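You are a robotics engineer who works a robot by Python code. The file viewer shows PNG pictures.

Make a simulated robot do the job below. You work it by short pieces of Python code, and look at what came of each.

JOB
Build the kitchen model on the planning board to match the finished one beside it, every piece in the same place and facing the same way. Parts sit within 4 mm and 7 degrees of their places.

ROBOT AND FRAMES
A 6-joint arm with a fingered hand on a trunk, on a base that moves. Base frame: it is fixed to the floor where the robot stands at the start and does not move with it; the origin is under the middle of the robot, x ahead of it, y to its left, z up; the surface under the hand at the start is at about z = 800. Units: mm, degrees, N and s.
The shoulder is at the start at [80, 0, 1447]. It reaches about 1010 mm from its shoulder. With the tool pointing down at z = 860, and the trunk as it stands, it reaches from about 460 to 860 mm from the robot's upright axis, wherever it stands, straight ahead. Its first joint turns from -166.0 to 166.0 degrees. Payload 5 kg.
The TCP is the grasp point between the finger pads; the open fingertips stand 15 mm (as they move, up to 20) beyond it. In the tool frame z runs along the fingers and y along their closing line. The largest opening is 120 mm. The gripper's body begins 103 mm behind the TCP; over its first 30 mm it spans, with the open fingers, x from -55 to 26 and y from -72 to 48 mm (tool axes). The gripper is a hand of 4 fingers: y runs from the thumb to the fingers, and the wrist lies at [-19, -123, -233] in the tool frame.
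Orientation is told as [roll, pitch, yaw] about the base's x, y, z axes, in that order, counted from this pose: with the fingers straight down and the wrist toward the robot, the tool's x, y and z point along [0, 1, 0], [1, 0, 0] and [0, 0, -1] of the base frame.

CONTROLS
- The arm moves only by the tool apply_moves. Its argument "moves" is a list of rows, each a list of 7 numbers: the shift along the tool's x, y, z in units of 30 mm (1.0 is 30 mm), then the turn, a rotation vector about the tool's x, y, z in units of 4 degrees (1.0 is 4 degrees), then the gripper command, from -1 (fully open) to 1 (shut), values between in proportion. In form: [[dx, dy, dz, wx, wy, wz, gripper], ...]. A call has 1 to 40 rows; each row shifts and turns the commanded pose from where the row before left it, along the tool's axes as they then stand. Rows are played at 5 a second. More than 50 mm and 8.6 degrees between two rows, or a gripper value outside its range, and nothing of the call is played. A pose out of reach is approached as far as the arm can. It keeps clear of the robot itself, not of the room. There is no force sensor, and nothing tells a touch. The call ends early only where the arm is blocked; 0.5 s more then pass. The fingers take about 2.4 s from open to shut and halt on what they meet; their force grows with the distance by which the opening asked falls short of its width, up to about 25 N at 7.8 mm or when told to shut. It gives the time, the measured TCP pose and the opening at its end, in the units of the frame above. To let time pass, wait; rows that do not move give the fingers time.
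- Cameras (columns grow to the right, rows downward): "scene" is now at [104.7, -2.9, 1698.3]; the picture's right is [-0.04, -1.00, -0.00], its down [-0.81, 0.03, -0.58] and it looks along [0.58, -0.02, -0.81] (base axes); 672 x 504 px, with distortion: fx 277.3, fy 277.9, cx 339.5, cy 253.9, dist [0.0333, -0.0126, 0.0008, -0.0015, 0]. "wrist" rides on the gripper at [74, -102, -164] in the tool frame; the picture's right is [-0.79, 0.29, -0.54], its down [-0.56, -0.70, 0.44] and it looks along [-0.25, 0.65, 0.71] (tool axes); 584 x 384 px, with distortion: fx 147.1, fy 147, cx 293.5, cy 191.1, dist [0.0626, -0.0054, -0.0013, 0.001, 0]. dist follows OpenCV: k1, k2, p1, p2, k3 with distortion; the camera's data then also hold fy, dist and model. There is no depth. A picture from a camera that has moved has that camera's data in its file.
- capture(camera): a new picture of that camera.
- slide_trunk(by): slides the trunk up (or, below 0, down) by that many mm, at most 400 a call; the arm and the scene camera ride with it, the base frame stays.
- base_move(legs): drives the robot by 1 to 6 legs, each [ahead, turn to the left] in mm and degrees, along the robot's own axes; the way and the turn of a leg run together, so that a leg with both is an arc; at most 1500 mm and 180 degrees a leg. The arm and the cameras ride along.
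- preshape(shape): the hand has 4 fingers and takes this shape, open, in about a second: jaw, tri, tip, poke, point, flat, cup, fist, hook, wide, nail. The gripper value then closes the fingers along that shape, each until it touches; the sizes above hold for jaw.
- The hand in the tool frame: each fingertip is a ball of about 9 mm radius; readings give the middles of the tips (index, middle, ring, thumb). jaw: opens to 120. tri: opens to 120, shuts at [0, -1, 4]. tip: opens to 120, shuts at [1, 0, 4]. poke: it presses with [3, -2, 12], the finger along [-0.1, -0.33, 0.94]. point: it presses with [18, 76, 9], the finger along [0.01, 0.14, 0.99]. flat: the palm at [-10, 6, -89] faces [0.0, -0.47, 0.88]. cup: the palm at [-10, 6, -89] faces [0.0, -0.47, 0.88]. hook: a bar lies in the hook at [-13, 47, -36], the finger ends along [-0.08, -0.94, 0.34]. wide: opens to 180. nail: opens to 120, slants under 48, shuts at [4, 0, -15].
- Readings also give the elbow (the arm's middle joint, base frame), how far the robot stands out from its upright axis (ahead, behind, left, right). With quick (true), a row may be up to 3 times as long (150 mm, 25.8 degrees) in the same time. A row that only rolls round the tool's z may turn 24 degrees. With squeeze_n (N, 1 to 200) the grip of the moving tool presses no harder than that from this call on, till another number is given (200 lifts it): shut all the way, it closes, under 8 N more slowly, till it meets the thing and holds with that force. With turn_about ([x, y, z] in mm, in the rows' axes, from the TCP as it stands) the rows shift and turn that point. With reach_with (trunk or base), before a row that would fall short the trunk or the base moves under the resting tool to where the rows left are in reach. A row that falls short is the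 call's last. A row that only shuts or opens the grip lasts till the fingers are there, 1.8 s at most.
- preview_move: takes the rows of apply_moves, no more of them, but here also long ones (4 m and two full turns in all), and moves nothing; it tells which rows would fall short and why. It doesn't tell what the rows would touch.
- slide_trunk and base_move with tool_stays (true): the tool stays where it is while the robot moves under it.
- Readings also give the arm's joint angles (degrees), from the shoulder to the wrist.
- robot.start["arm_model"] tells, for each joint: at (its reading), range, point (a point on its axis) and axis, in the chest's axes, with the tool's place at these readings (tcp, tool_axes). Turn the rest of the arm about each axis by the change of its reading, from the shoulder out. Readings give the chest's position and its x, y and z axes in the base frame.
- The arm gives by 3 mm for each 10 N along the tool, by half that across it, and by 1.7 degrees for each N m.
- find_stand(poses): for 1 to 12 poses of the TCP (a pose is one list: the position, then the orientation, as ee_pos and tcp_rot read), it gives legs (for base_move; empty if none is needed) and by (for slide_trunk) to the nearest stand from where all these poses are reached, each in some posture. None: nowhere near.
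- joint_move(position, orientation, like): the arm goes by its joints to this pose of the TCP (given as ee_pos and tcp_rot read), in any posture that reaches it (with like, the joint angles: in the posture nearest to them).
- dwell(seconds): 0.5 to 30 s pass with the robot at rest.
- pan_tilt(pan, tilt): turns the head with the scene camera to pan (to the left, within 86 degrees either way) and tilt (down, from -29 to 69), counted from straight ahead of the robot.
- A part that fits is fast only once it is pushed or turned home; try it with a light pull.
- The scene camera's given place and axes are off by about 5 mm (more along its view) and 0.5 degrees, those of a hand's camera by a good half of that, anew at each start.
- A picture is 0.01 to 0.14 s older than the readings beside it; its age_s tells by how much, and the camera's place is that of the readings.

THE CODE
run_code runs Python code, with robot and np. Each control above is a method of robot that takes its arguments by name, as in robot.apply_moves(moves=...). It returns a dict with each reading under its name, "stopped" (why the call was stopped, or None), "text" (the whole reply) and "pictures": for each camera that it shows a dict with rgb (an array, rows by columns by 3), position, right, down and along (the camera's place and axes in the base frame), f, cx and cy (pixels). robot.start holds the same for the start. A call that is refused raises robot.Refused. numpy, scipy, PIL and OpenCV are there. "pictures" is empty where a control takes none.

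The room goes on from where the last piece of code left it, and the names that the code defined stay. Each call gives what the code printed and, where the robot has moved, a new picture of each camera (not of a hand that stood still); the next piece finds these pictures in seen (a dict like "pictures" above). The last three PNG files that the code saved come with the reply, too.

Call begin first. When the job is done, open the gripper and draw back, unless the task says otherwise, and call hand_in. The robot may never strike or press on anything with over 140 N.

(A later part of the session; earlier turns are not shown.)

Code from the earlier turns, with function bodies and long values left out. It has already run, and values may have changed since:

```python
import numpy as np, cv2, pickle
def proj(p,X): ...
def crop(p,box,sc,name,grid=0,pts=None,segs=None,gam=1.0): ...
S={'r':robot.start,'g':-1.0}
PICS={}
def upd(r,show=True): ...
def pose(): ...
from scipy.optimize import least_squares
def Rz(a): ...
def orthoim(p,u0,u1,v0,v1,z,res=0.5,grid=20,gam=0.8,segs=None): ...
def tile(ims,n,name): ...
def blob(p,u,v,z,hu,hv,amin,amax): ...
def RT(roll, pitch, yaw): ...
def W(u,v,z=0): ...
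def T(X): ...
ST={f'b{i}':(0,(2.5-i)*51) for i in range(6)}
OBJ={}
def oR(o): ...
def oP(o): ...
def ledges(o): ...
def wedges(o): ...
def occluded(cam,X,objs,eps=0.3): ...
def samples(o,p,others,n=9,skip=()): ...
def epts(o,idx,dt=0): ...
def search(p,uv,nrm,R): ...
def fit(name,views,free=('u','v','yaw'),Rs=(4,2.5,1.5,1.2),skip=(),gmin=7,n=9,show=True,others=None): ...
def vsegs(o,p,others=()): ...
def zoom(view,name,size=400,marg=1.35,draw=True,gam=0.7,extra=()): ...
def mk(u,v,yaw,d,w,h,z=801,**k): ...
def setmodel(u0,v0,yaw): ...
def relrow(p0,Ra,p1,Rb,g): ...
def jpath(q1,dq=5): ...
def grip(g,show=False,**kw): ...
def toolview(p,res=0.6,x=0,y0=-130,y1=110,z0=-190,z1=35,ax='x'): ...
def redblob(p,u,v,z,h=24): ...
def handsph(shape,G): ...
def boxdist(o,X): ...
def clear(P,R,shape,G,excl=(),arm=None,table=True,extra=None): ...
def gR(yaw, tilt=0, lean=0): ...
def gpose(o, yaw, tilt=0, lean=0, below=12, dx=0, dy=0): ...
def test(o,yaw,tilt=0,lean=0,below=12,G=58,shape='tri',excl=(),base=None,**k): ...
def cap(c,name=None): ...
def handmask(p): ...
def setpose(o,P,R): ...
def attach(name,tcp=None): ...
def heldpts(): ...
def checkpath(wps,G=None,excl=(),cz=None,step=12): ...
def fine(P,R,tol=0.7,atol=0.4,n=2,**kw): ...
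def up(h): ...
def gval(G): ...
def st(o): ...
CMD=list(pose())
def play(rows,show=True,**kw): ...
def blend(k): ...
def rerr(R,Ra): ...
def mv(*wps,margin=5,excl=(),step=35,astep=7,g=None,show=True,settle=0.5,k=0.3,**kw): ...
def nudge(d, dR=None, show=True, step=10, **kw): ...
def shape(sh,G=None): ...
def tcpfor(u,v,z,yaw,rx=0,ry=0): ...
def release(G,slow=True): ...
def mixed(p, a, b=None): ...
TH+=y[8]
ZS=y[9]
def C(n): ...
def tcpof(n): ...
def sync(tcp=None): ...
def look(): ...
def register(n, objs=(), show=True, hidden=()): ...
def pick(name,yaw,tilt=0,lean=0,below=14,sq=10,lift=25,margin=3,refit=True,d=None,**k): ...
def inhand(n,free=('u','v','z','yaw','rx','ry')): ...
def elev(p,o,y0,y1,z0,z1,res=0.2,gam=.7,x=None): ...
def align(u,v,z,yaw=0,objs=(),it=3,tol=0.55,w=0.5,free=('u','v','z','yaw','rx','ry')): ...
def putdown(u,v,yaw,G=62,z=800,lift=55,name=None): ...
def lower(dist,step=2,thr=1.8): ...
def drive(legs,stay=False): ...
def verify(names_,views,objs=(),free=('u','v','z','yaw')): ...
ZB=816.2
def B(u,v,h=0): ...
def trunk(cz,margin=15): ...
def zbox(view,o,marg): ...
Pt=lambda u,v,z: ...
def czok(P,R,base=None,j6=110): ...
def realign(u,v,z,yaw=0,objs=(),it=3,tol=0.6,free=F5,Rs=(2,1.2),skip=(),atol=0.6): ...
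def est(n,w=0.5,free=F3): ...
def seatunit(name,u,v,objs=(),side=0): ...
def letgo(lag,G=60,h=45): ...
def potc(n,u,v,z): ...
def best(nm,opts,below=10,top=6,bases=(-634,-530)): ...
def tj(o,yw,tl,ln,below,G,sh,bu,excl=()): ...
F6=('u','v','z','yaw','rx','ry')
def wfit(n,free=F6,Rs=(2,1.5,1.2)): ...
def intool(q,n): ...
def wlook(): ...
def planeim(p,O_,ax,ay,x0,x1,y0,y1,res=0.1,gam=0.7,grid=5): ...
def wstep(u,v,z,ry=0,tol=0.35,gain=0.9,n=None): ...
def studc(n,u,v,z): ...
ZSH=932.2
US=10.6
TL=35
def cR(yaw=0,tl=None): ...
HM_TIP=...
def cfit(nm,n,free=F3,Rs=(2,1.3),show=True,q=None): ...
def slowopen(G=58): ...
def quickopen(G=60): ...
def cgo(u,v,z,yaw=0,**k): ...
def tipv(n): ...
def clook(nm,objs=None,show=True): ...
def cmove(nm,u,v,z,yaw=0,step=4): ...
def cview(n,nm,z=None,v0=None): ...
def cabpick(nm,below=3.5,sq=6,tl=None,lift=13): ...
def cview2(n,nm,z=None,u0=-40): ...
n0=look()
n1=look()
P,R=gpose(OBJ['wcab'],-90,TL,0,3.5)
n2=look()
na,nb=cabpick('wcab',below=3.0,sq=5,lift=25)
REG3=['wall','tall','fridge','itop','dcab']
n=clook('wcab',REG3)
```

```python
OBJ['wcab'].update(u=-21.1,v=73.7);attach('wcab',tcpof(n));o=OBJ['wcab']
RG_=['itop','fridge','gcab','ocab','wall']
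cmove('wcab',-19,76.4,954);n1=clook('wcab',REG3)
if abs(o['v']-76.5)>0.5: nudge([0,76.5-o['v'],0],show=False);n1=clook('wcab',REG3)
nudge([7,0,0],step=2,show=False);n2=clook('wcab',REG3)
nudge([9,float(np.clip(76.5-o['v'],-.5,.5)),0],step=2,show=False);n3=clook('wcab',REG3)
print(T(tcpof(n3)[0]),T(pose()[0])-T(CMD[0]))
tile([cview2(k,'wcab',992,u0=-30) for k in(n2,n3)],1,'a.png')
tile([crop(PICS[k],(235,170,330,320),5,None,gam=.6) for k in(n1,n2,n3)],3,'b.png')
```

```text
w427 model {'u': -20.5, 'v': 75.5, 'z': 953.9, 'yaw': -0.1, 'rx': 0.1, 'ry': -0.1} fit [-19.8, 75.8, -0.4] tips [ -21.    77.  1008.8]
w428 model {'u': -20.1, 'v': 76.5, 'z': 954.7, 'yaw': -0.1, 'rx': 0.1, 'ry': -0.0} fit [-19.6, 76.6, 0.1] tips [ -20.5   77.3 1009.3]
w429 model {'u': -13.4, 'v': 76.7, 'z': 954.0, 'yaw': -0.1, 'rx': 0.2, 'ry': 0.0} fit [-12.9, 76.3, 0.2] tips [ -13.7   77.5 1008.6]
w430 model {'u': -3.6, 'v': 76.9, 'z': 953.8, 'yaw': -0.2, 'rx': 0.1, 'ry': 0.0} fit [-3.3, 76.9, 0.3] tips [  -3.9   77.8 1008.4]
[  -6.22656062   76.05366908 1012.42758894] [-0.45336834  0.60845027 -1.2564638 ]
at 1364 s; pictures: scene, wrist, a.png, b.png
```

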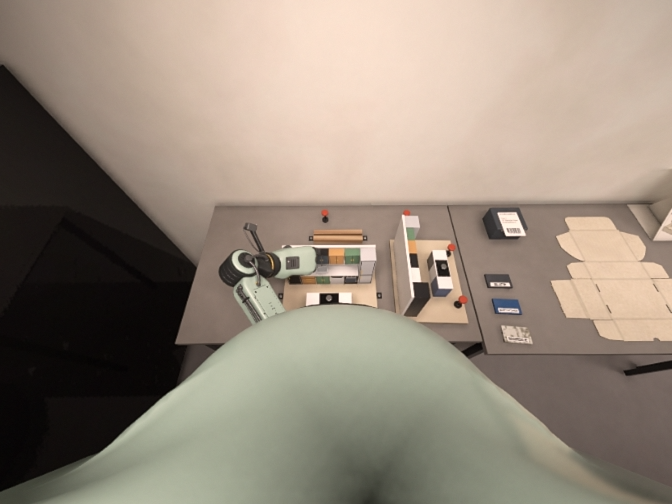

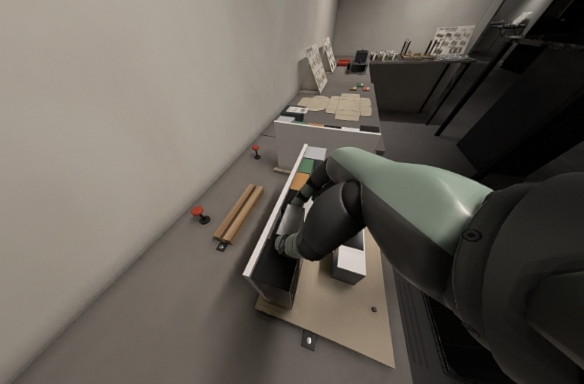

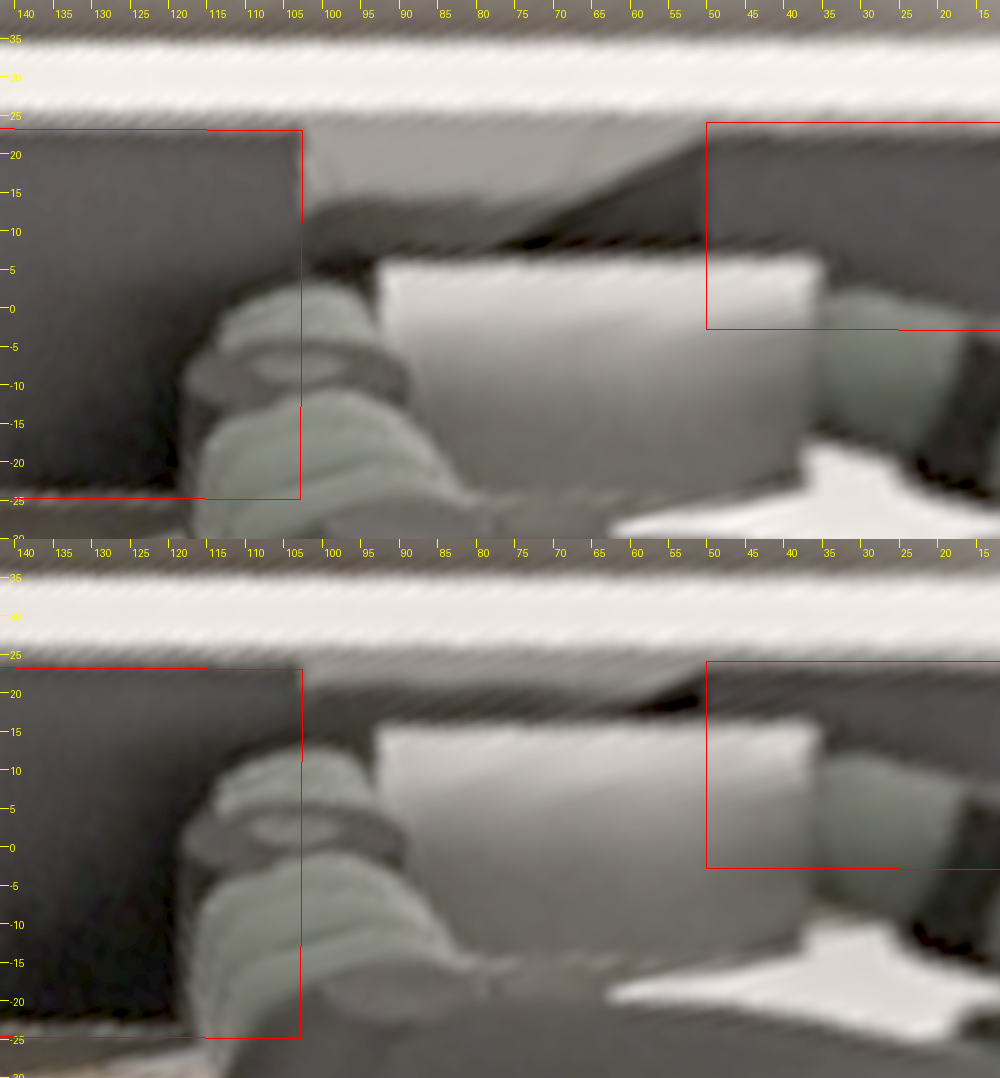

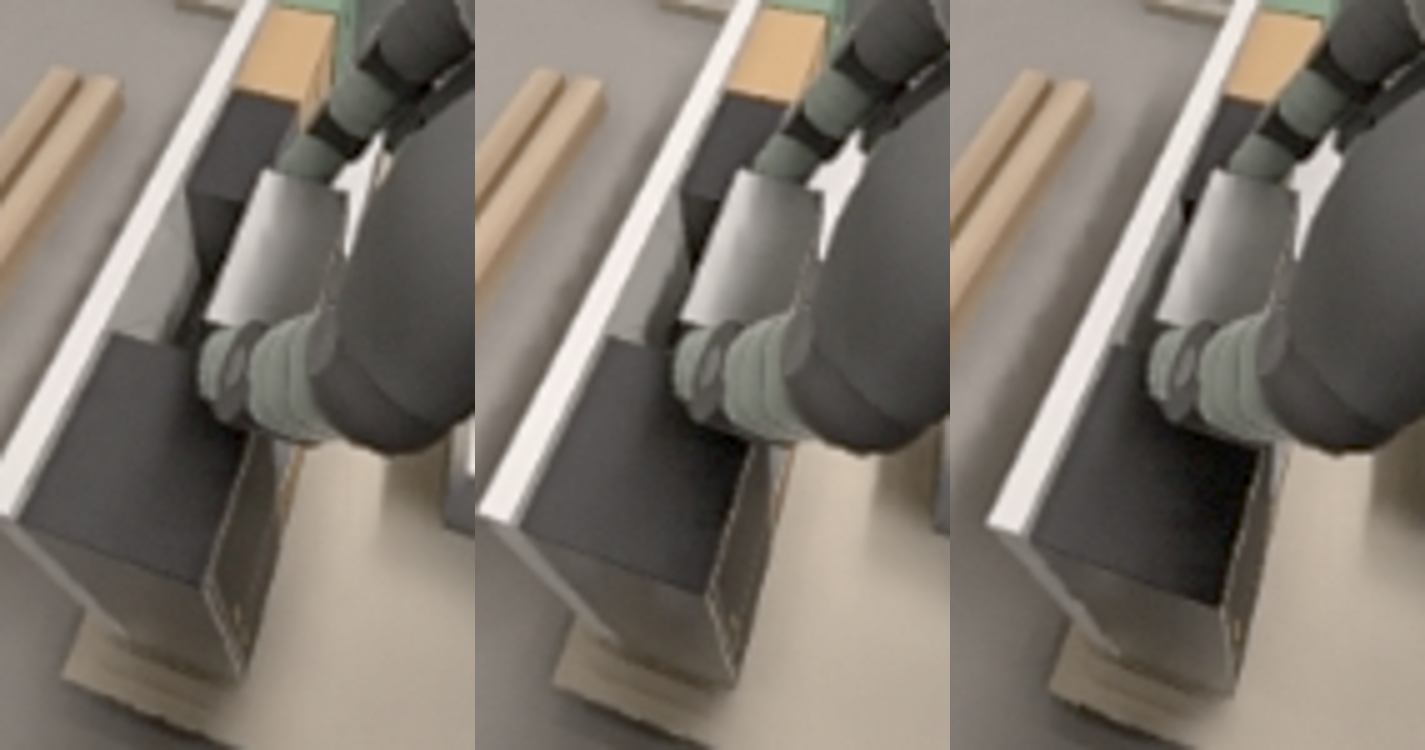

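```python
nudge([8.0-o['u'],-0.3,0],step=2,show=False);n1=clook('wcab',REG3)
nudge([11.0-o['u'],float(np.clip(76.4-o['v'],-.6,.6)),0],step=1.5,show=False);nudge([0,0,-1.8],show=False);n2=clook('wcab',['tall','itop','fridge'])
im=cview2(n2,'wcab',u0=-20);print(T(tcpof(n2)[0]))
if o['u']<10.2: nudge([10.9-o['u'],0,0],show=False);n2=clook('wcab',['tall','itop','fridge']);im=cview2(n2,'wcab',u0=-20)
if 9.9<o['u']<12.3 and abs(o['v']-76.4)<1.1:
    quickopen(58)
    OBJ['wcab'].update(u=US,v=76.3,z=ZSH,yaw=0,rx=0,ry=0)
    n3=look();PICS[n3]['mask']=[HM_TIP];register(n3,['tall','itop'],show=False)
    tile([im,cview2(n3,'wcab',u0=-20)],1,'a.png')
else: print('not released');im.save('a.png')
```

```text
w431 model {'u': 7.1, 'v': 76.7, 'z': 954.4, 'yaw': -0.0, 'rx': 0.2, 'ry': -0.1} fit [6.9, 76.4, 0.7] tips [   6.6   77.6 1009. ]
w432 model {'u': 11.1, 'v': 76.8, 'z': 952.3, 'yaw': -0.1, 'rx': 0.1, 'ry': -0.1} fit [11.1, 76.5, 1.7] tips [  10.6   77.6 1006.9]
[   8.27810543   75.88284782 1010.93604442]
at 1371 s; pictures: scene, wrist, a.png
```

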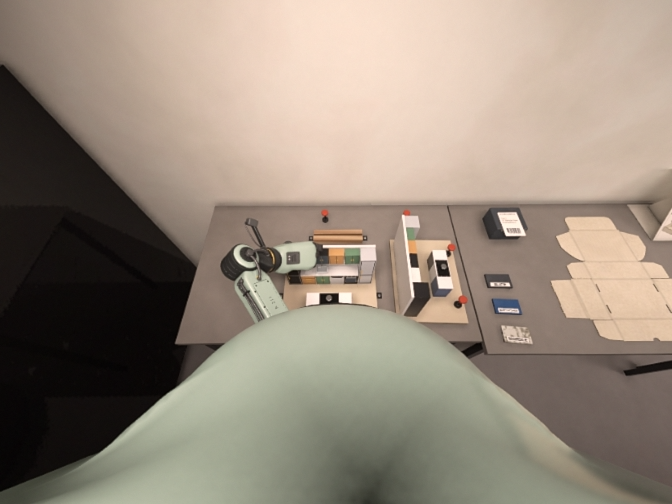

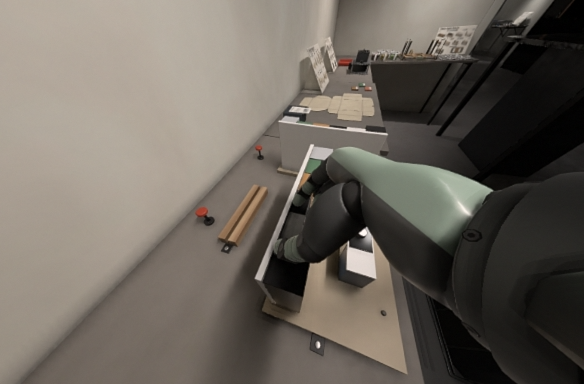

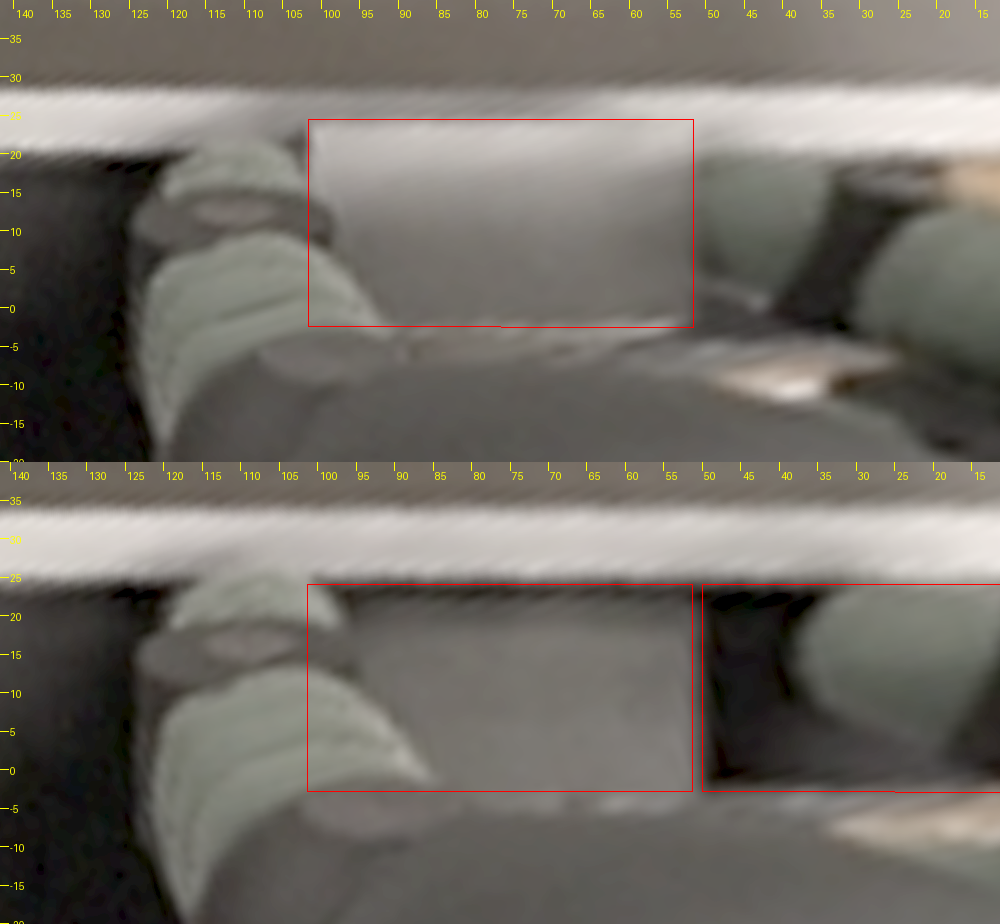

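```python
nudge([-1,0,28],step=8,show=False)
mv((W(10,40,1060),cR(45,20)),(W(-25,-30,1040),RT(0,0,0)),step=30);n1=look()
mv(W(100,-60,1035));n2=look()
mv(W(-75,-75,1030));n3=look()
VV=[n1,n2,n3]
for k in VV: register(k,['tall','itop','fridge'])
for k in('wcab','dcab','ocab','gcab'):
    q=dict(OBJ[k]);fit(q,VV,('u','v','z','yaw'),Rs=(2,1.2),n=17,others=[b for kk,b in OBJ.items() if kk!=k])
q=dict(OBJ['wall']);fit(q,VV,F6,Rs=(2,1.2),n=17,others=[b for kk,b in OBJ.items() if kk!='wall'])
row=dict(u=US,v=0,z=ZSH,yaw=0,d=27,w=203,h=58.5)
tile([zoom(k,row,900,gam=.6,marg=1.25,draw=False) for k in(n1,n3)],2,'a.png')
tile([orthoim(C(n2),-30,45,-165,165,990.7,0.22,grid=10,gam=.6),planeim(C(n3),W(-2.9,0,0),Rz(TH)@[0,-1,0],np.array([0,0,1.]),-165,165,915,1005,res=0.22,grid=10)],1,'b.png')
```

```text
at [ -25.4  -29.3 1040.4] err [-0.4  0.7  0.4] [-0.2 -0.1 -0.2] gap 57.9 clr [(28.9, 'wall'), (34.0, 'tall')] j6 99
at [ 100.1  -60.1 1035.8] err [ 0.1 -0.1  0.8] [-0.  -0.1 -0.2] gap 57.9 clr [(23.4, 'wall'), (31.4, 'gcab')] j6 85
at [ -75.6  -74.4 1029.7] err [-0.6  0.6 -0.3] [-0.1  0.1  0.1] gap 57.9 clr [(19.3, 'wall'), (26.1, 'gcab')] j6 84
reg w434 ['s0', 's1'] 78 [ 0.1 -0.1  1.2] [-0.02  0.02 -0.04]
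reg w435 [] 47 [-0.2  0.2  1.1] [-0.02 -0.03 -0.04]
reg w436 ['s0', 's1'] 90 [-0.1 -0.2  1.4] [-0.05  0.03  0.05]
 {'u': 9.3, 'v': 75.6, 'z': 932.8, 'yaw': 0.6} n 256 views 3 med 0.14
 {'u': 9.7, 'v': 25.3, 'z': 931.7, 'yaw': 0.2} n 245 views 3 med 0.13
 {'u': 9.5, 'v': -25.0, 'z': 933.0, 'yaw': 0.6} n 247 views 3 med 0.07
 {'u': 9.9, 'v': -75.2, 'z': 932.4, 'yaw': 0.2} n 178 views 3 med 0.11
 {'u': 27.3, 'v': -0.4, 'z': 805.7, 'yaw': 0.0, 'rx': 0.1, 'ry': 0.1} n 170 views 3 med 0.14
at 1381 s; pictures: scene, wrist, a.png, b.png
```

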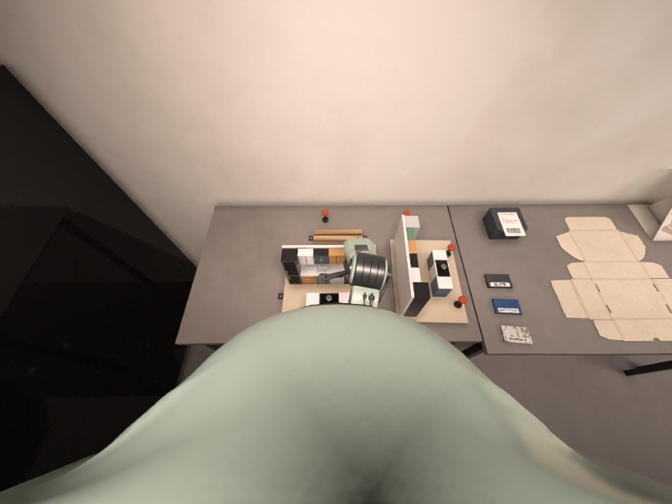

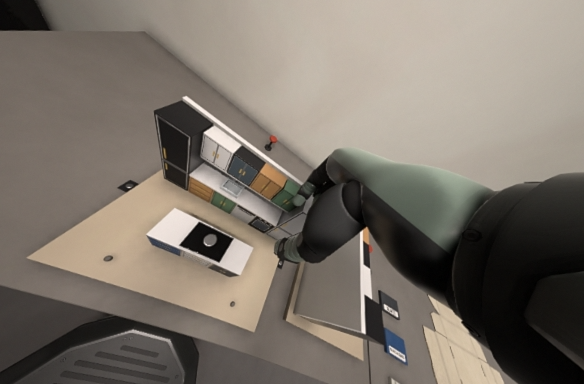

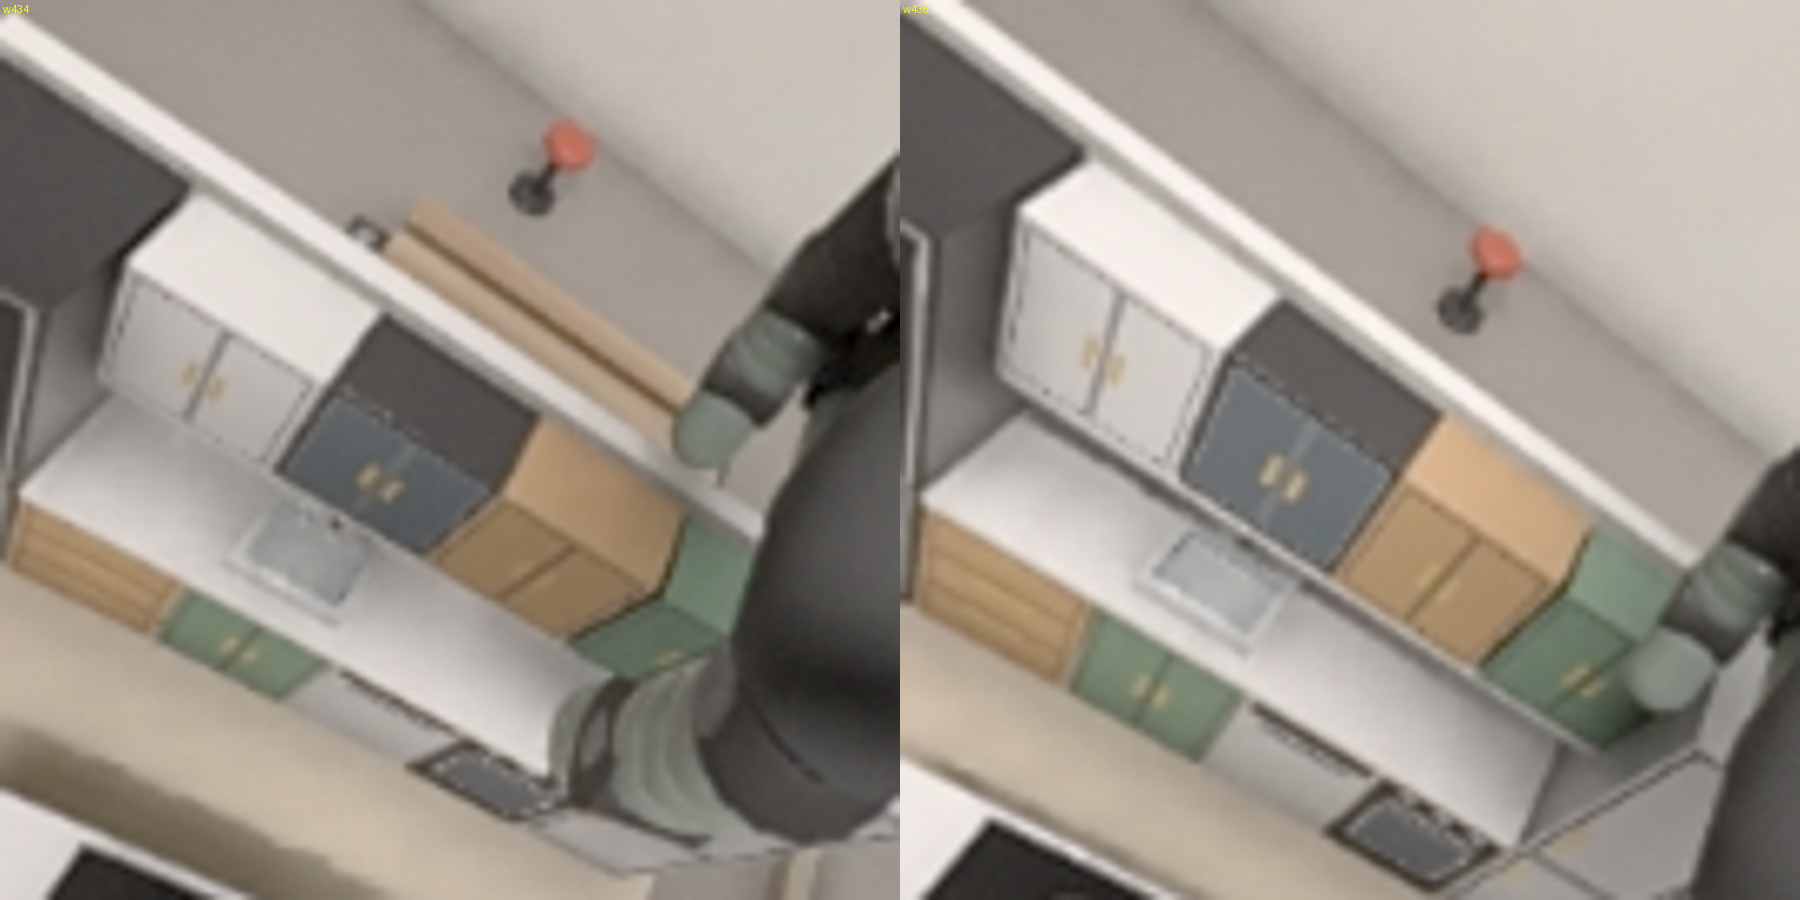

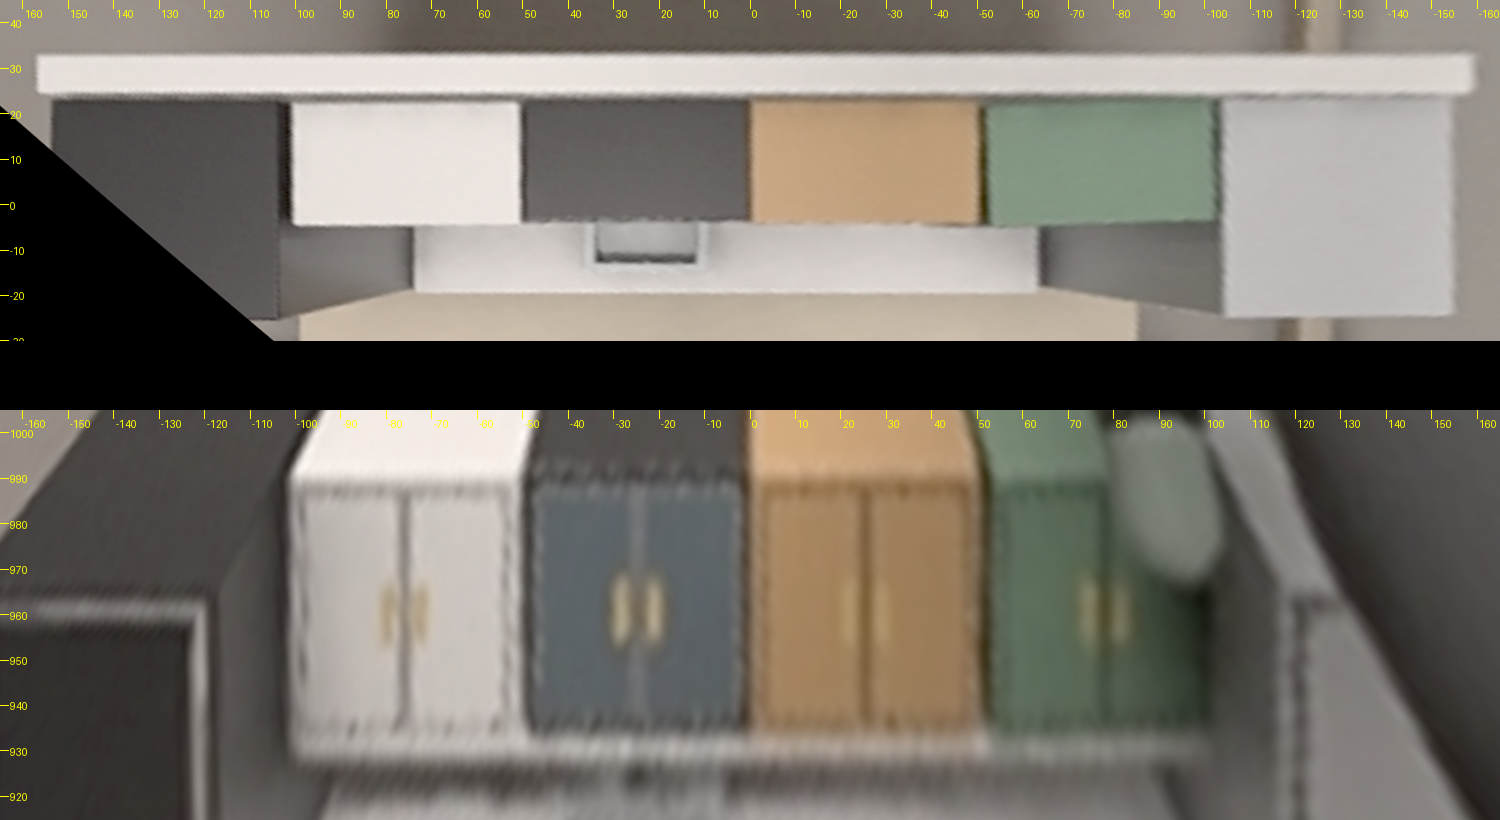

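```python
print({k:v for k,v in ST.items() if k[0]=='s'})
for k in('st1','st2'):
    for bu in(-559,-480):
        for yw,tl,ln in((0,0,0),(-45,0,0),(45,0,0)): print(bu,end=' ');test(k,yw,tl,ln,below=3,G=42,base=B(bu,-34))
for v in(105,-105):
    for bu in(-660,-700,-740):
        for yw in(0,45,-45): print(v,bu,end=' ');test(dict(OBJ['st1'],u=-175,v=v,z=ZB),yw,0,0,below=3,G=42,base=B(bu,-34))
tile([zoom(k,s,400,marg=1.4,draw=False) for k,s in(('w260','st2'),('w263','st2'),('w279','st1'),('w433','st1'))],4,'a.png')
```

```text
{'s0': (-175, 105), 's1': (-175, -105)}
-559 st1 (0, 0, 0) tri clear [(5.5, 'room'), (39.0, 'table'), (42.0, 'rack')] cz (1350, 1450)
-559 st1 (-45, 0, 0) tri clear [(24.8, 'room'), (39.0, 'table'), (51.0, 'rack')] cz (1300, 1400)
-559 st1 (45, 0, 0) tri clear [(8.8, 'room'), (39.0, 'table'), (50.0, 'rack')] cz (1300, 1350)
-480 st1 (0, 0, 0) tri clear [(5.5, 'room'), (39.0, 'table'), (42.0, 'rack')] cz (1400, 1550)
-480 st1 (-45, 0, 0) tri clear [(24.8, 'room'), (39.0, 'table'), (51.0, 'rack')] cz (1400, 1500)
-480 st1 (45, 0, 0) tri clear [(8.8, 'room'), (39.0, 'table'), (50.0, 'rack')] cz (1400, 1500)
-559 st2 (0, 0, 0) tri clear [(12.0, 'room'), (12.9, 'mwall'), (21.6, 'mfridge')] cz (1300, 1300)
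-559 st2 (-45, 0, 0) tri clear [(29.9, 'mwall'), (31.3, 'room'), (33.9, 'mfridge')] cz (1300, 1350)
-559 st2 (45, 0, 0) tri clear [(15.3, 'room'), (16.5, 'mfridge'), (39.0, 'table')] cz None
-480 st2 (0, 0, 0) tri clear [(12.0, 'room'), (12.9, 'mwall'), (21.6, 'mfridge')] cz (1400, 1450)
-480 st2 (-45, 0, 0) tri clear [(29.9, 'mwall'), (31.3, 'room'), (33.9, 'mfridge')] cz (1400, 1500)
-480 st2 (45, 0, 0) tri clear [(15.3, 'room'), (16.5, 'mfridge'), (39.0, 'table')] cz (1250, 1250)
105 -660  (0, 0, 0) tri clear [(7.2, 'itop'), (7.7, 'bisl'), (30.5, 'hob')] cz (1250, 1550)
105 -660  (45, 0, 0) tri clear [(16.6, 'itop'), (21.1, 'bisl'), (39.0, 'board')] cz (1300, 1550)
105 -660  (-45, 0, 0) tri clear [(-3.6, 'itop'), (-3.2, 'bisl'), (15.8, 'hob')] cz (1400, 1550)
105 -700  (0, 0, 0) tri clear [(7.2, 'itop'), (7.7, 'bisl'), (30.5, 'hob')] cz (1250, 1550)
105 -700  (45, 0, 0) tri clear [(16.6, 'itop'), (21.1, 'bisl'), (39.0, 'board')] cz (1250, 1550)
105 -700  (-45, 0, 0) tri clear [(-3.6, 'itop'), (-3.2, 'bisl'), (15.8, 'hob')] cz (1350, 1550)
105 -740  (0, 0, 0) tri clear [(7.2, 'itop'), (7.7, 'bisl'), (30.5, 'hob')] cz (1250, 1550)
105 -740  (45, 0, 0) tri clear [(16.6, 'itop'), (21.1, 'bisl'), (39.0, 'board')] cz (1250, 1550)
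105 -740  (-45, 0, 0) tri clear [(-3.6, 'itop'), (-3.2, 'bisl'), (15.8, 'hob')] cz (1350, 1550)
-105 -660  (0, 0, 0) tri clear [(8.4, 'disl'), (8.4, 'itop'), (39.0, 'board')] cz (1250, 1550)
-105 -660  (45, 0, 0) tri clear [(-8.9, 'itop'), (-8.0, 'disl'), (25.9, 'hob')] cz (1350, 1550)
-105 -660  (-45, 0, 0) tri clear [(34.0, 'disl'), (38.6, 'itop'), (39.0, 'board')] cz (1300, 1550)
-105 -700  (0, 0, 0) tri clear [(8.4, 'disl'), (8.4, 'itop'), (39.0, 'board')] cz (1250, 1550)
-105 -700  (45, 0, 0) tri clear [(-8.9, 'itop'), (-8.0, 'disl'), (25.9, 'hob')] cz (1350, 1550)
-105 -700  (-45, 0, 0) tri clear [(34.0, 'disl'), (38.6, 'itop'), (39.0, 'board')] cz (1300, 1550)
-105 -740  (0, 0, 0) tri clear [(8.4, 'disl'), (8.4, 'itop'), (39.0, 'board')] cz (1250, 1550)
-105 -740  (45, 0, 0) tri clear [(-8.9, 'itop'), (-8.0, 'disl'), (25.9, 'hob')] cz (1300, 1550)
-105 -740  (-45, 0, 0) tri clear [(34.0, 'disl'), (38.6, 'itop'), (39.0, 'board')] cz (1300, 1550)
at 1381 s; pictures: a.png
```

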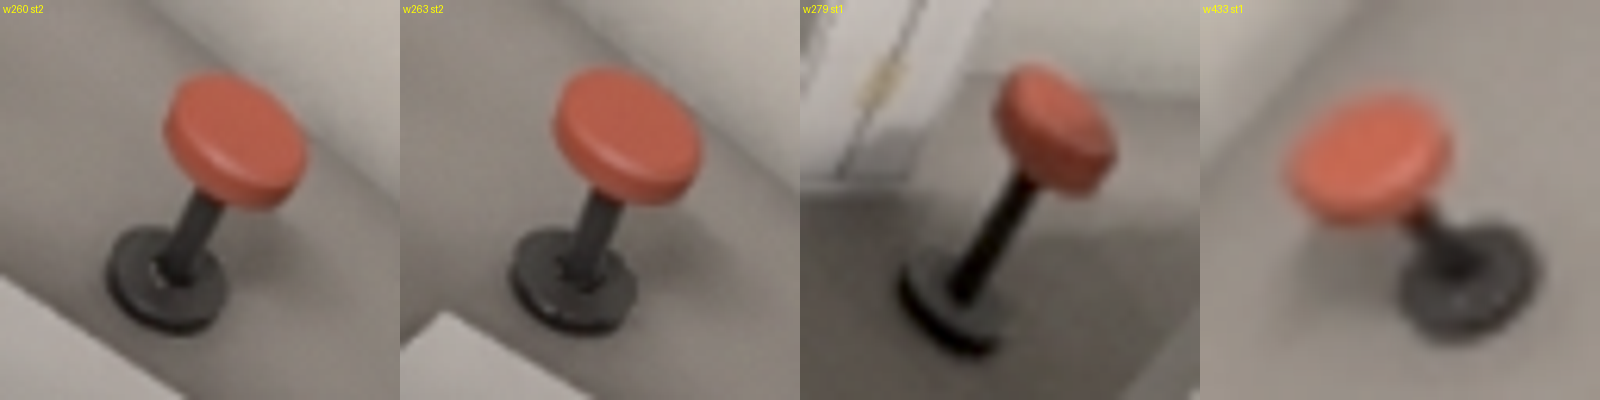

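```python
SG=dict(rs=13.0,h=52.0,ts=6.0,rb=13.0,tb=4.0)
def spts(o,g,idx):
    R=oR(o);P=oP(o);out=[]
    for c,a in idx:
        r,z=[(g['rs'],g['h']-0.5),(g['rs'],g['h']-g['ts']),(g['rb'],g['tb']),(g['rb'],0)][c]
        out.append([r*np.cos(a),r*np.sin(a),z])
    return np.array(out)@R.T+P
def sidx(o,g,p,usemask=True):
    cam=oR(o).T@(np.array(p['position'])-oP(o));ac=np.arctan2(cam[1],cam[0]);idx=[]
    for c in range(4):
        for da in np.radians(np.arange(-75,76,10)): idx.append((c,ac+da+(np.pi if c in(0,2) else 0)))
    X=spts(o,g,idx);uv=proj(p,X);m=handmask(p);Y=(X-oP(o))@oR(o);keep=[]
    for i,(c,a) in enumerate(idx):
        x,y=uv[i]
        if not(5<x<578 and 5<y<378) or (usemask and m[int(y),int(x)]): continue
        if c>=2:
            bad=False
            for z,r in [(g['h'],g['rs']+1.5),(g['h']-g['ts'],g['rs']+1.5)]+[(zz,5) for zz in np.arange(6,46,4)]:
                t=(z-Y[i,2])/(cam[2]-Y[i,2]);q=Y[i]+t*(cam-Y[i])
                if np.hypot(q[0],q[1])<r: bad=True
            if bad: continue
        keep.append(idx[i])
    return keep
def sfit(o,views,free=('u','v'),gfree=(),Rs=(3,2,1.3),show=True,only=None):
    o=dict(o);g=dict(SG);V=[C(v) for v in views]
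    for R_ in Rs:
        M=[]
        for p in V:
            idx=[i for i in sidx(o,g,p) if only is None or i[0] in only]
            if len(idx)<3: continue
            uv=proj(p,spts(o,g,idx));tg=proj(p,spts(o,g,[(c,a+.02) for c,a in idx]))-uv;tg/=np.linalg.norm(tg,axis=1)[:,None];nr=np.c_[tg[:,1],-tg[:,0]]
            off,gr=search(p,uv,nr,R_);k=gr>6;M.append((p,[i for i,a in zip(idx,k) if a],(uv+off[:,None]*nr)[k],nr[k]))
        x0=np.array([o.get(f,0) for f in free]+[g[f] for f in gfree],float)
        def f(x):
            q=dict(o);q.update(zip(free,x));h=dict(g);h.update(zip(gfree,x[len(free):]))
            return np.r_[np.concatenate([((proj(p,spts(q,h,idx))-t)*nr).sum(1) for p,idx,t,nr in M if len(idx)]),(x-x0)*.02]
        s=least_squares(f,x0,loss='cauchy',f_scale=.4);o.update(zip(free,map(float,s.x)));g.update(zip(gfree,map(float,s.x[len(free):])))
    if show: print(views,st(o),{k:round(g[k],1) for k in gfree},'n',len(s.fun),'med',np.median(np.abs(s.fun)).round(2))
    return o,g
def szoom(n,o,size=500,marg=1.5,gam=.7,extra=()):
    p=C(n);uv=proj(p,np.array(wedges(o)).reshape(-1,3));c=(uv.max(0)+uv.min(0))/2;h=int(max((uv.max(0)-uv.min(0)).max()*marg/2,12))
    return crop(p,(int(c[0])-h,int(c[1])-h,int(c[0])+h,int(c[1])+h),size/(2*h),None,pts=list(spts(o,SG,sidx(o,SG,p,False)))+list(extra),gam=gam)
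o,g=sfit(OBJ['st2'],['w257','w258','w260','w263','w264','w267','w379'],gfree=('rs','h','ts','rb','tb'));SG.update(g);OBJ['st2'].update(o)
o,_=sfit(OBJ['st1'],['w433','w416','w435'],Rs=(2,1.3));OBJ['st1'].update(o)
for k in('st1','st2'): OBJ[k]['h']=SG['h']
shape('tri',44)
mv((W(-10,-20,1085),RT(0,0,0)))
drive([[80,0]])
P,R=gpose(OBJ['st1'],-45,0,0,3)
mv((W(230,20,1060),R),(P+up(100),R),step=30)
trunk(1460);n1=look()
mv((P+up(40),R),step=20);n2=look()
o,_=sfit(OBJ['st1'],[n1]);o,_=sfit(o,[n2]);OBJ['st1'].update(o)
tile([szoom('w260',OBJ['st2']),szoom(n1,o),szoom(n2,o)],3,'a.png')
```

```text
['w257', 'w258', 'w260', 'w263', 'w264', 'w267', 'w379'] {'u': 281.4, 'v': -319.1, 'z': 800, 'yaw': 0, 'rx': 0, 'ry': 0} {'rs': 13.5, 'h': 53.2, 'ts': 8.2, 'rb': 13.9, 'tb': 4.3} n 394 med 0.23
['w433', 'w416', 'w435'] {'u': 287.5, 'v': 24.9, 'z': 800, 'yaw': 0, 'rx': 0, 'ry': 0} {} n 182 med 0.15
at [ -10.9  -20.6 1085.2] err [-0.9 -0.6  0.2] [0.  0.  0.4] gap 44.8 clr [(38.1, 'fridge'), (44.4, 'gcab')] j6 93
base [-478.  -33. 1531.] -0.1 None tcp [  69.  -21. 1085.]
at [287.3  24.9 954.8] err [-0.1 -0.   0.1] [0.4 0.  0. ] gap 44.5 clr [(24.7, 'room'), (71.7, 'wall')] j6 93
at [288.1  25.3 894.7] err [ 0.6  0.4 -0. ] [-0.1  0.1  0. ] gap 44.5 clr [(24.7, 'room'), (29.5, 'st1')] j6 81
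['w437'] {'u': 286.8, 'v': 24.1, 'z': 800, 'yaw': 0, 'rx': 0, 'ry': 0} {} n 53 med 0.13
['w438'] {'u': 287.2, 'v': 23.9, 'z': 800, 'yaw': 0, 'rx': 0, 'ry': 0} {} n 53 med 0.11
at 1397 s; pictures: scene, wrist, a.png
```

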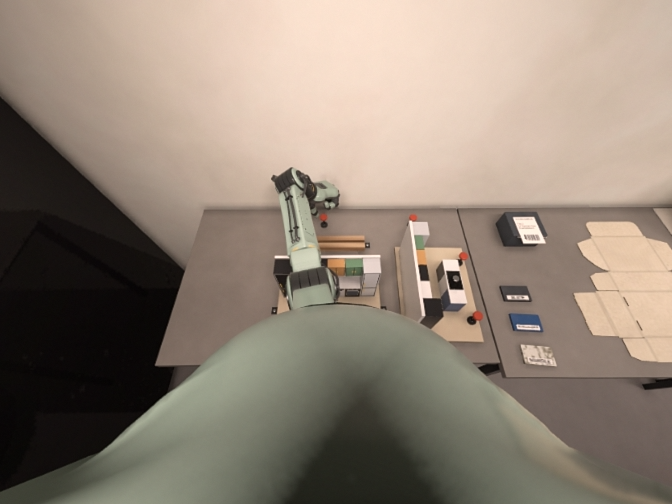

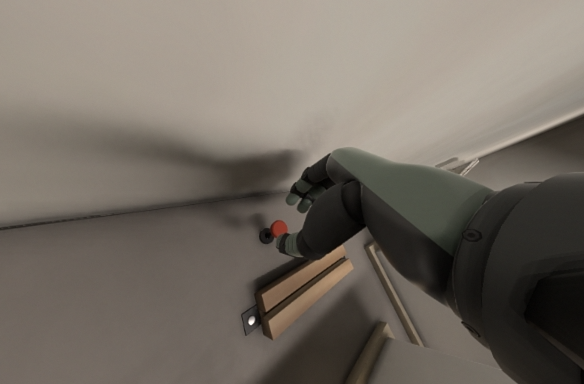

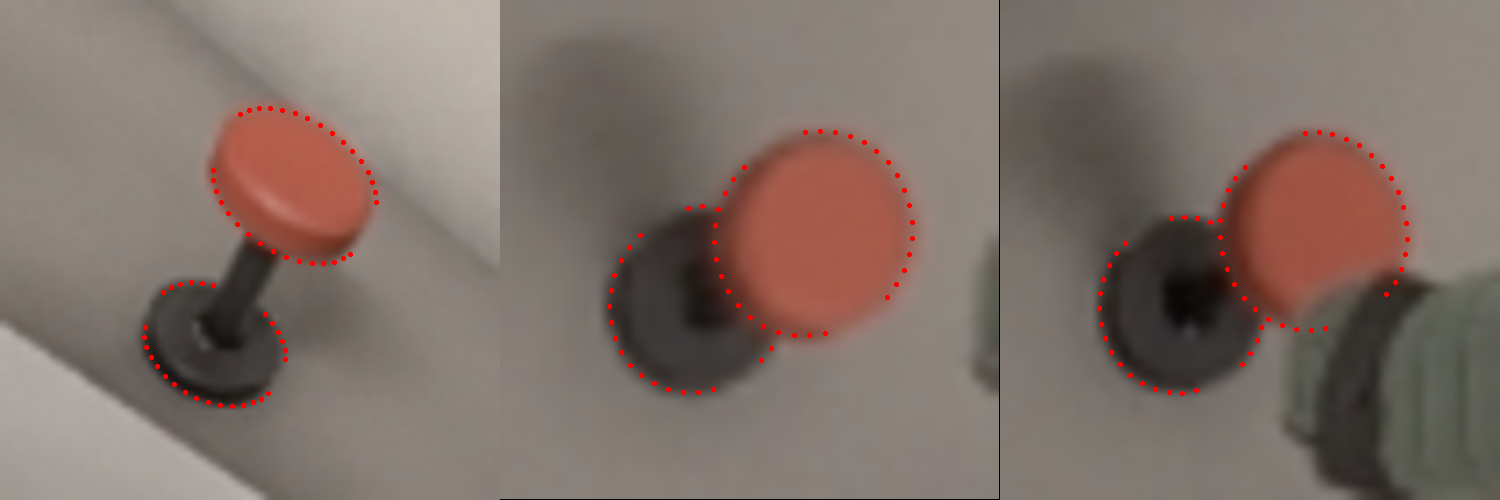

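```python
def spick(k):
    o=OBJ[k];P,R=gpose(o,-45,0,0,4.2);P=P-R@np.array([0,0.3,0])
    mv((P,R),margin=3,step=12,excl=(k,))
    n=look();q,_=sfit(o,[n],Rs=(2,1.3));
    if np.hypot(q['u']-o['u'],q['v']-o['v'])<3: o.update(q)
    P,R=gpose(o,-45,0,0,4.2);P=P-R@np.array([0,0.3,0]);d=T(P)-T(tcpof(n)[0]);print('corr',d.round(1))
    if np.abs(d).max()>0.7: nudge(d,show=False)
    grip(1,squeeze_n=6);upd(robot.dwell(seconds=0.8),False)
    na=look();attach(k,tcpof(na));print(S['r']['finger_gap'],S['r']['fingertips'])
    nudge([0,0,20],step=6,show=False);nb=look();print(S['r']['finger_gap'],S['r']['fingertips'])
    return n,na,nb
n,na,nb=spick('st1')
tile([crop(PICS[k],(250,185,330,275),6,None,gam=.7) for k in(n,na,nb)],3,'a.png');szoom(nb,OBJ['st1']).save('b.png')
```

```text
at [285.7  24.3 853.6] err [-1.3  0.2  0.1] [-0.1  0.1  0. ] gap 44.5 clr [(24.4, 'room'), (39.0, 'table')] j6 72
['w439'] {'u': 287.5, 'v': 24.3, 'z': 800, 'yaw': 0, 'rx': 0, 'ry': 0} {} n 49 med 0.07
corr [ 0.1 -0.3 -0. ]
20.5 [[12.1, 16.9, 5.2], [-10.7, 20.1, 4.1], [-32.6, -7.2, -75.1], [-0.4, -20.3, 4.3]]
20.7 [[10.8, 18.4, 4.2], [-10.7, 20.1, 4.1], [-32.7, -6.3, -77.2], [0.0, -20.2, 3.6]]
at 1403 s; pictures: scene, wrist, a.png, b.png
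```

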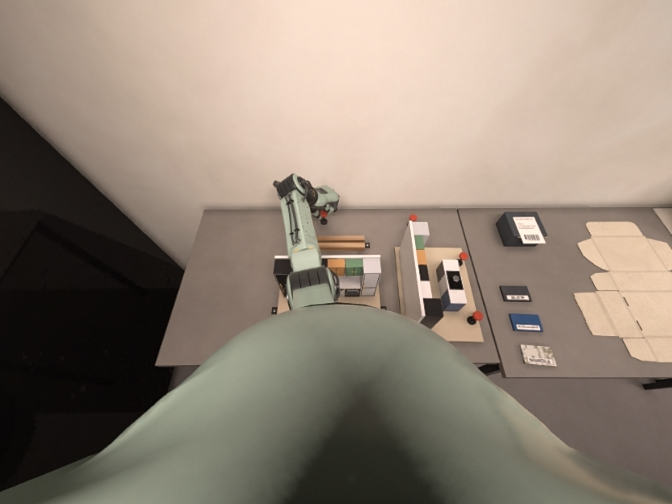

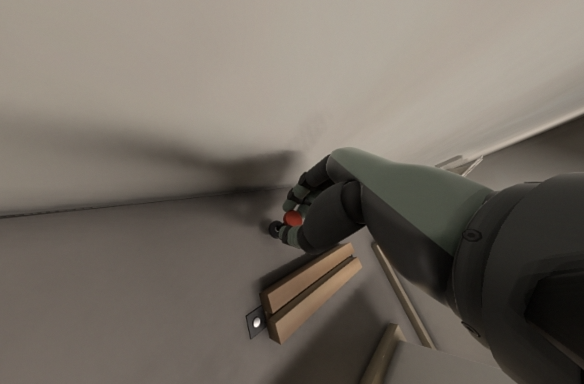

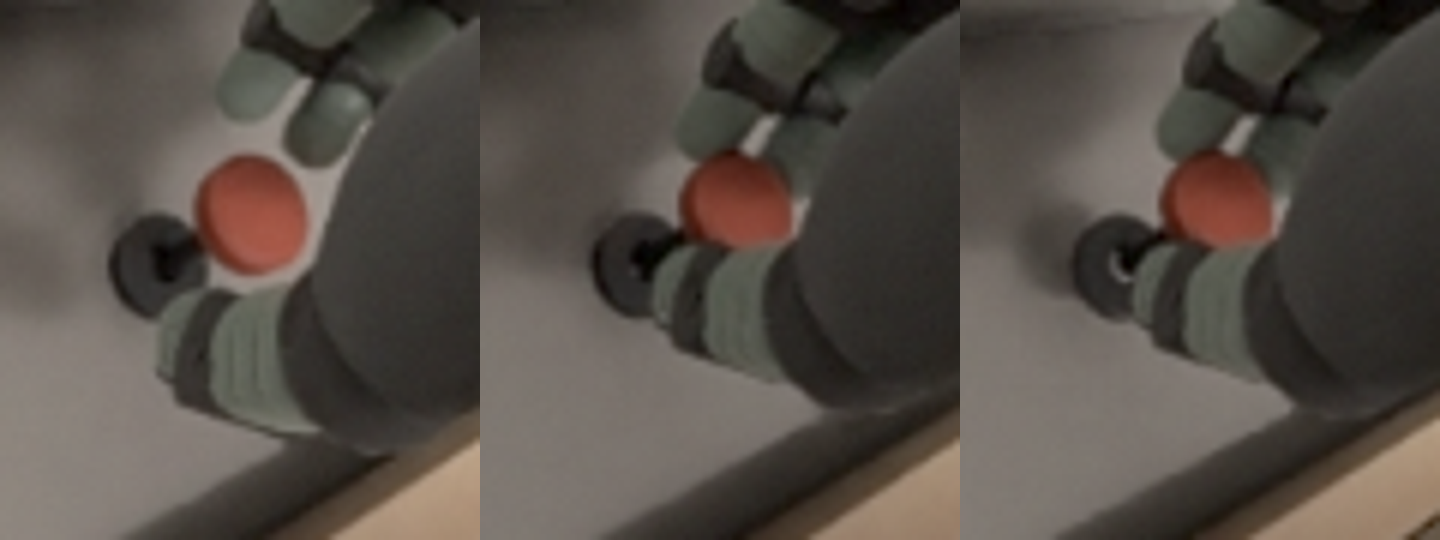

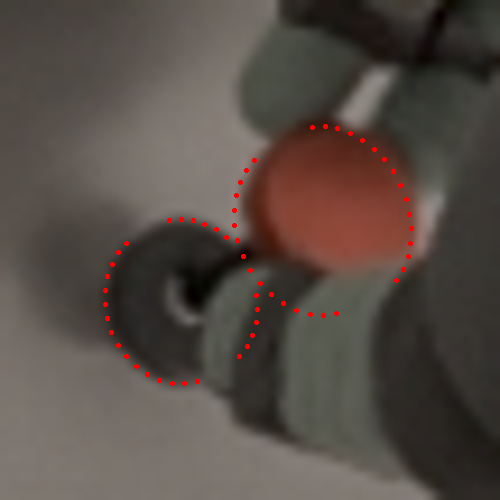

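```python
HM_ST=[(276.5,236),(278,227),(284,224),(300,223),(303,212),(305,198),(291,188),(294,174),(330,147),(350,143),(430,163),(495,183),(584,165),(584,384),(490,384),(380,250),(360,230),(320,256),(298,250),(280,244)]
mv(W(275,25,950),step=25)
trunk(1540)
mv((W(200,60,1090),RT(0,0,-30)),(W(110,90,1090),RT(0,0,0)),step=25,astep=5)
drive([[-215,0]])
o=OBJ['st1']
mv((W(-165,110,1020),RT(0,0,25)),step=25,astep=5)
trunk(1450)
yw=o['yaw']
mv(tcpfor(-175,105,ZB+45,yw),step=20)
n=look();PICS[n]['mask']=[HM_ST];register(n,['itop','tall','bisl'])
q,_=sfit(o,[n],Rs=(2,1.3),only=(2,3));print(st('st1'),S['r']['finger_gap'],S['r']['joint angles'])
print(blob(C(n),-175,105,ZS,12,12,45,95),ZS)
tile([szoom(n,q,600,marg=2.2,extra=[W(-175,105,ZS)]),orthoim(C(n),-205,-145,75,135,ZS,0.1,grid=5)],2,'a.png')
```

```text
at [273.9  26.3 949.4] err [-1.1  1.3 -0.6] [-0.  0.  0.] gap 20.7 clr [(29.8, 'room'), (31.8, 'table')] j6 83
at [ 110.    89.9 1089.3] err [-0.  -0.1 -0.7] [-0.   0.1  0.2] gap 20.5 clr [(45.7, 'room'), (71.0, 'wall')] j6 93
base [-694.  -32. 1539.] -0.1 None tcp [-106.   90. 1091.]
at [-165.   110.6 1018.4] err [-0.   0.6 -1.6] [ 0.2 -0.1 -0.2] gap 20.3 clr [(79.2, 'itop'), (79.3, 'tall')] j6 90
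at [-173.8  106.3  914.3] err [ 1.7  1.5 -0.4] [-0.1  0.2 -0. ] gap 20.8 clr [(25.4, 'itop'), (27.9, 'bisl')] j6 94
reg w442 ['s1'] 28 [ 0.  -0.3 -0.1] [-0.03  0.02  0.04]
['w442'] {'u': -173.1, 'v': 105.0, 'z': 860.4, 'yaw': 69.7, 'rx': 0.1, 'ry': 0.2} {} n 23 med 0.11
{'u': -173.9, 'v': 106.3, 'z': 860.4, 'yaw': 69.7, 'rx': 0.1, 'ry': 0.2} 20.8 [-11.9, -2.9, 0.0, 117.1, 7.8, -78.1, -12.1]
None 816.1365959099036
at 1420 s; pictures: scene, wrist, a.png
```

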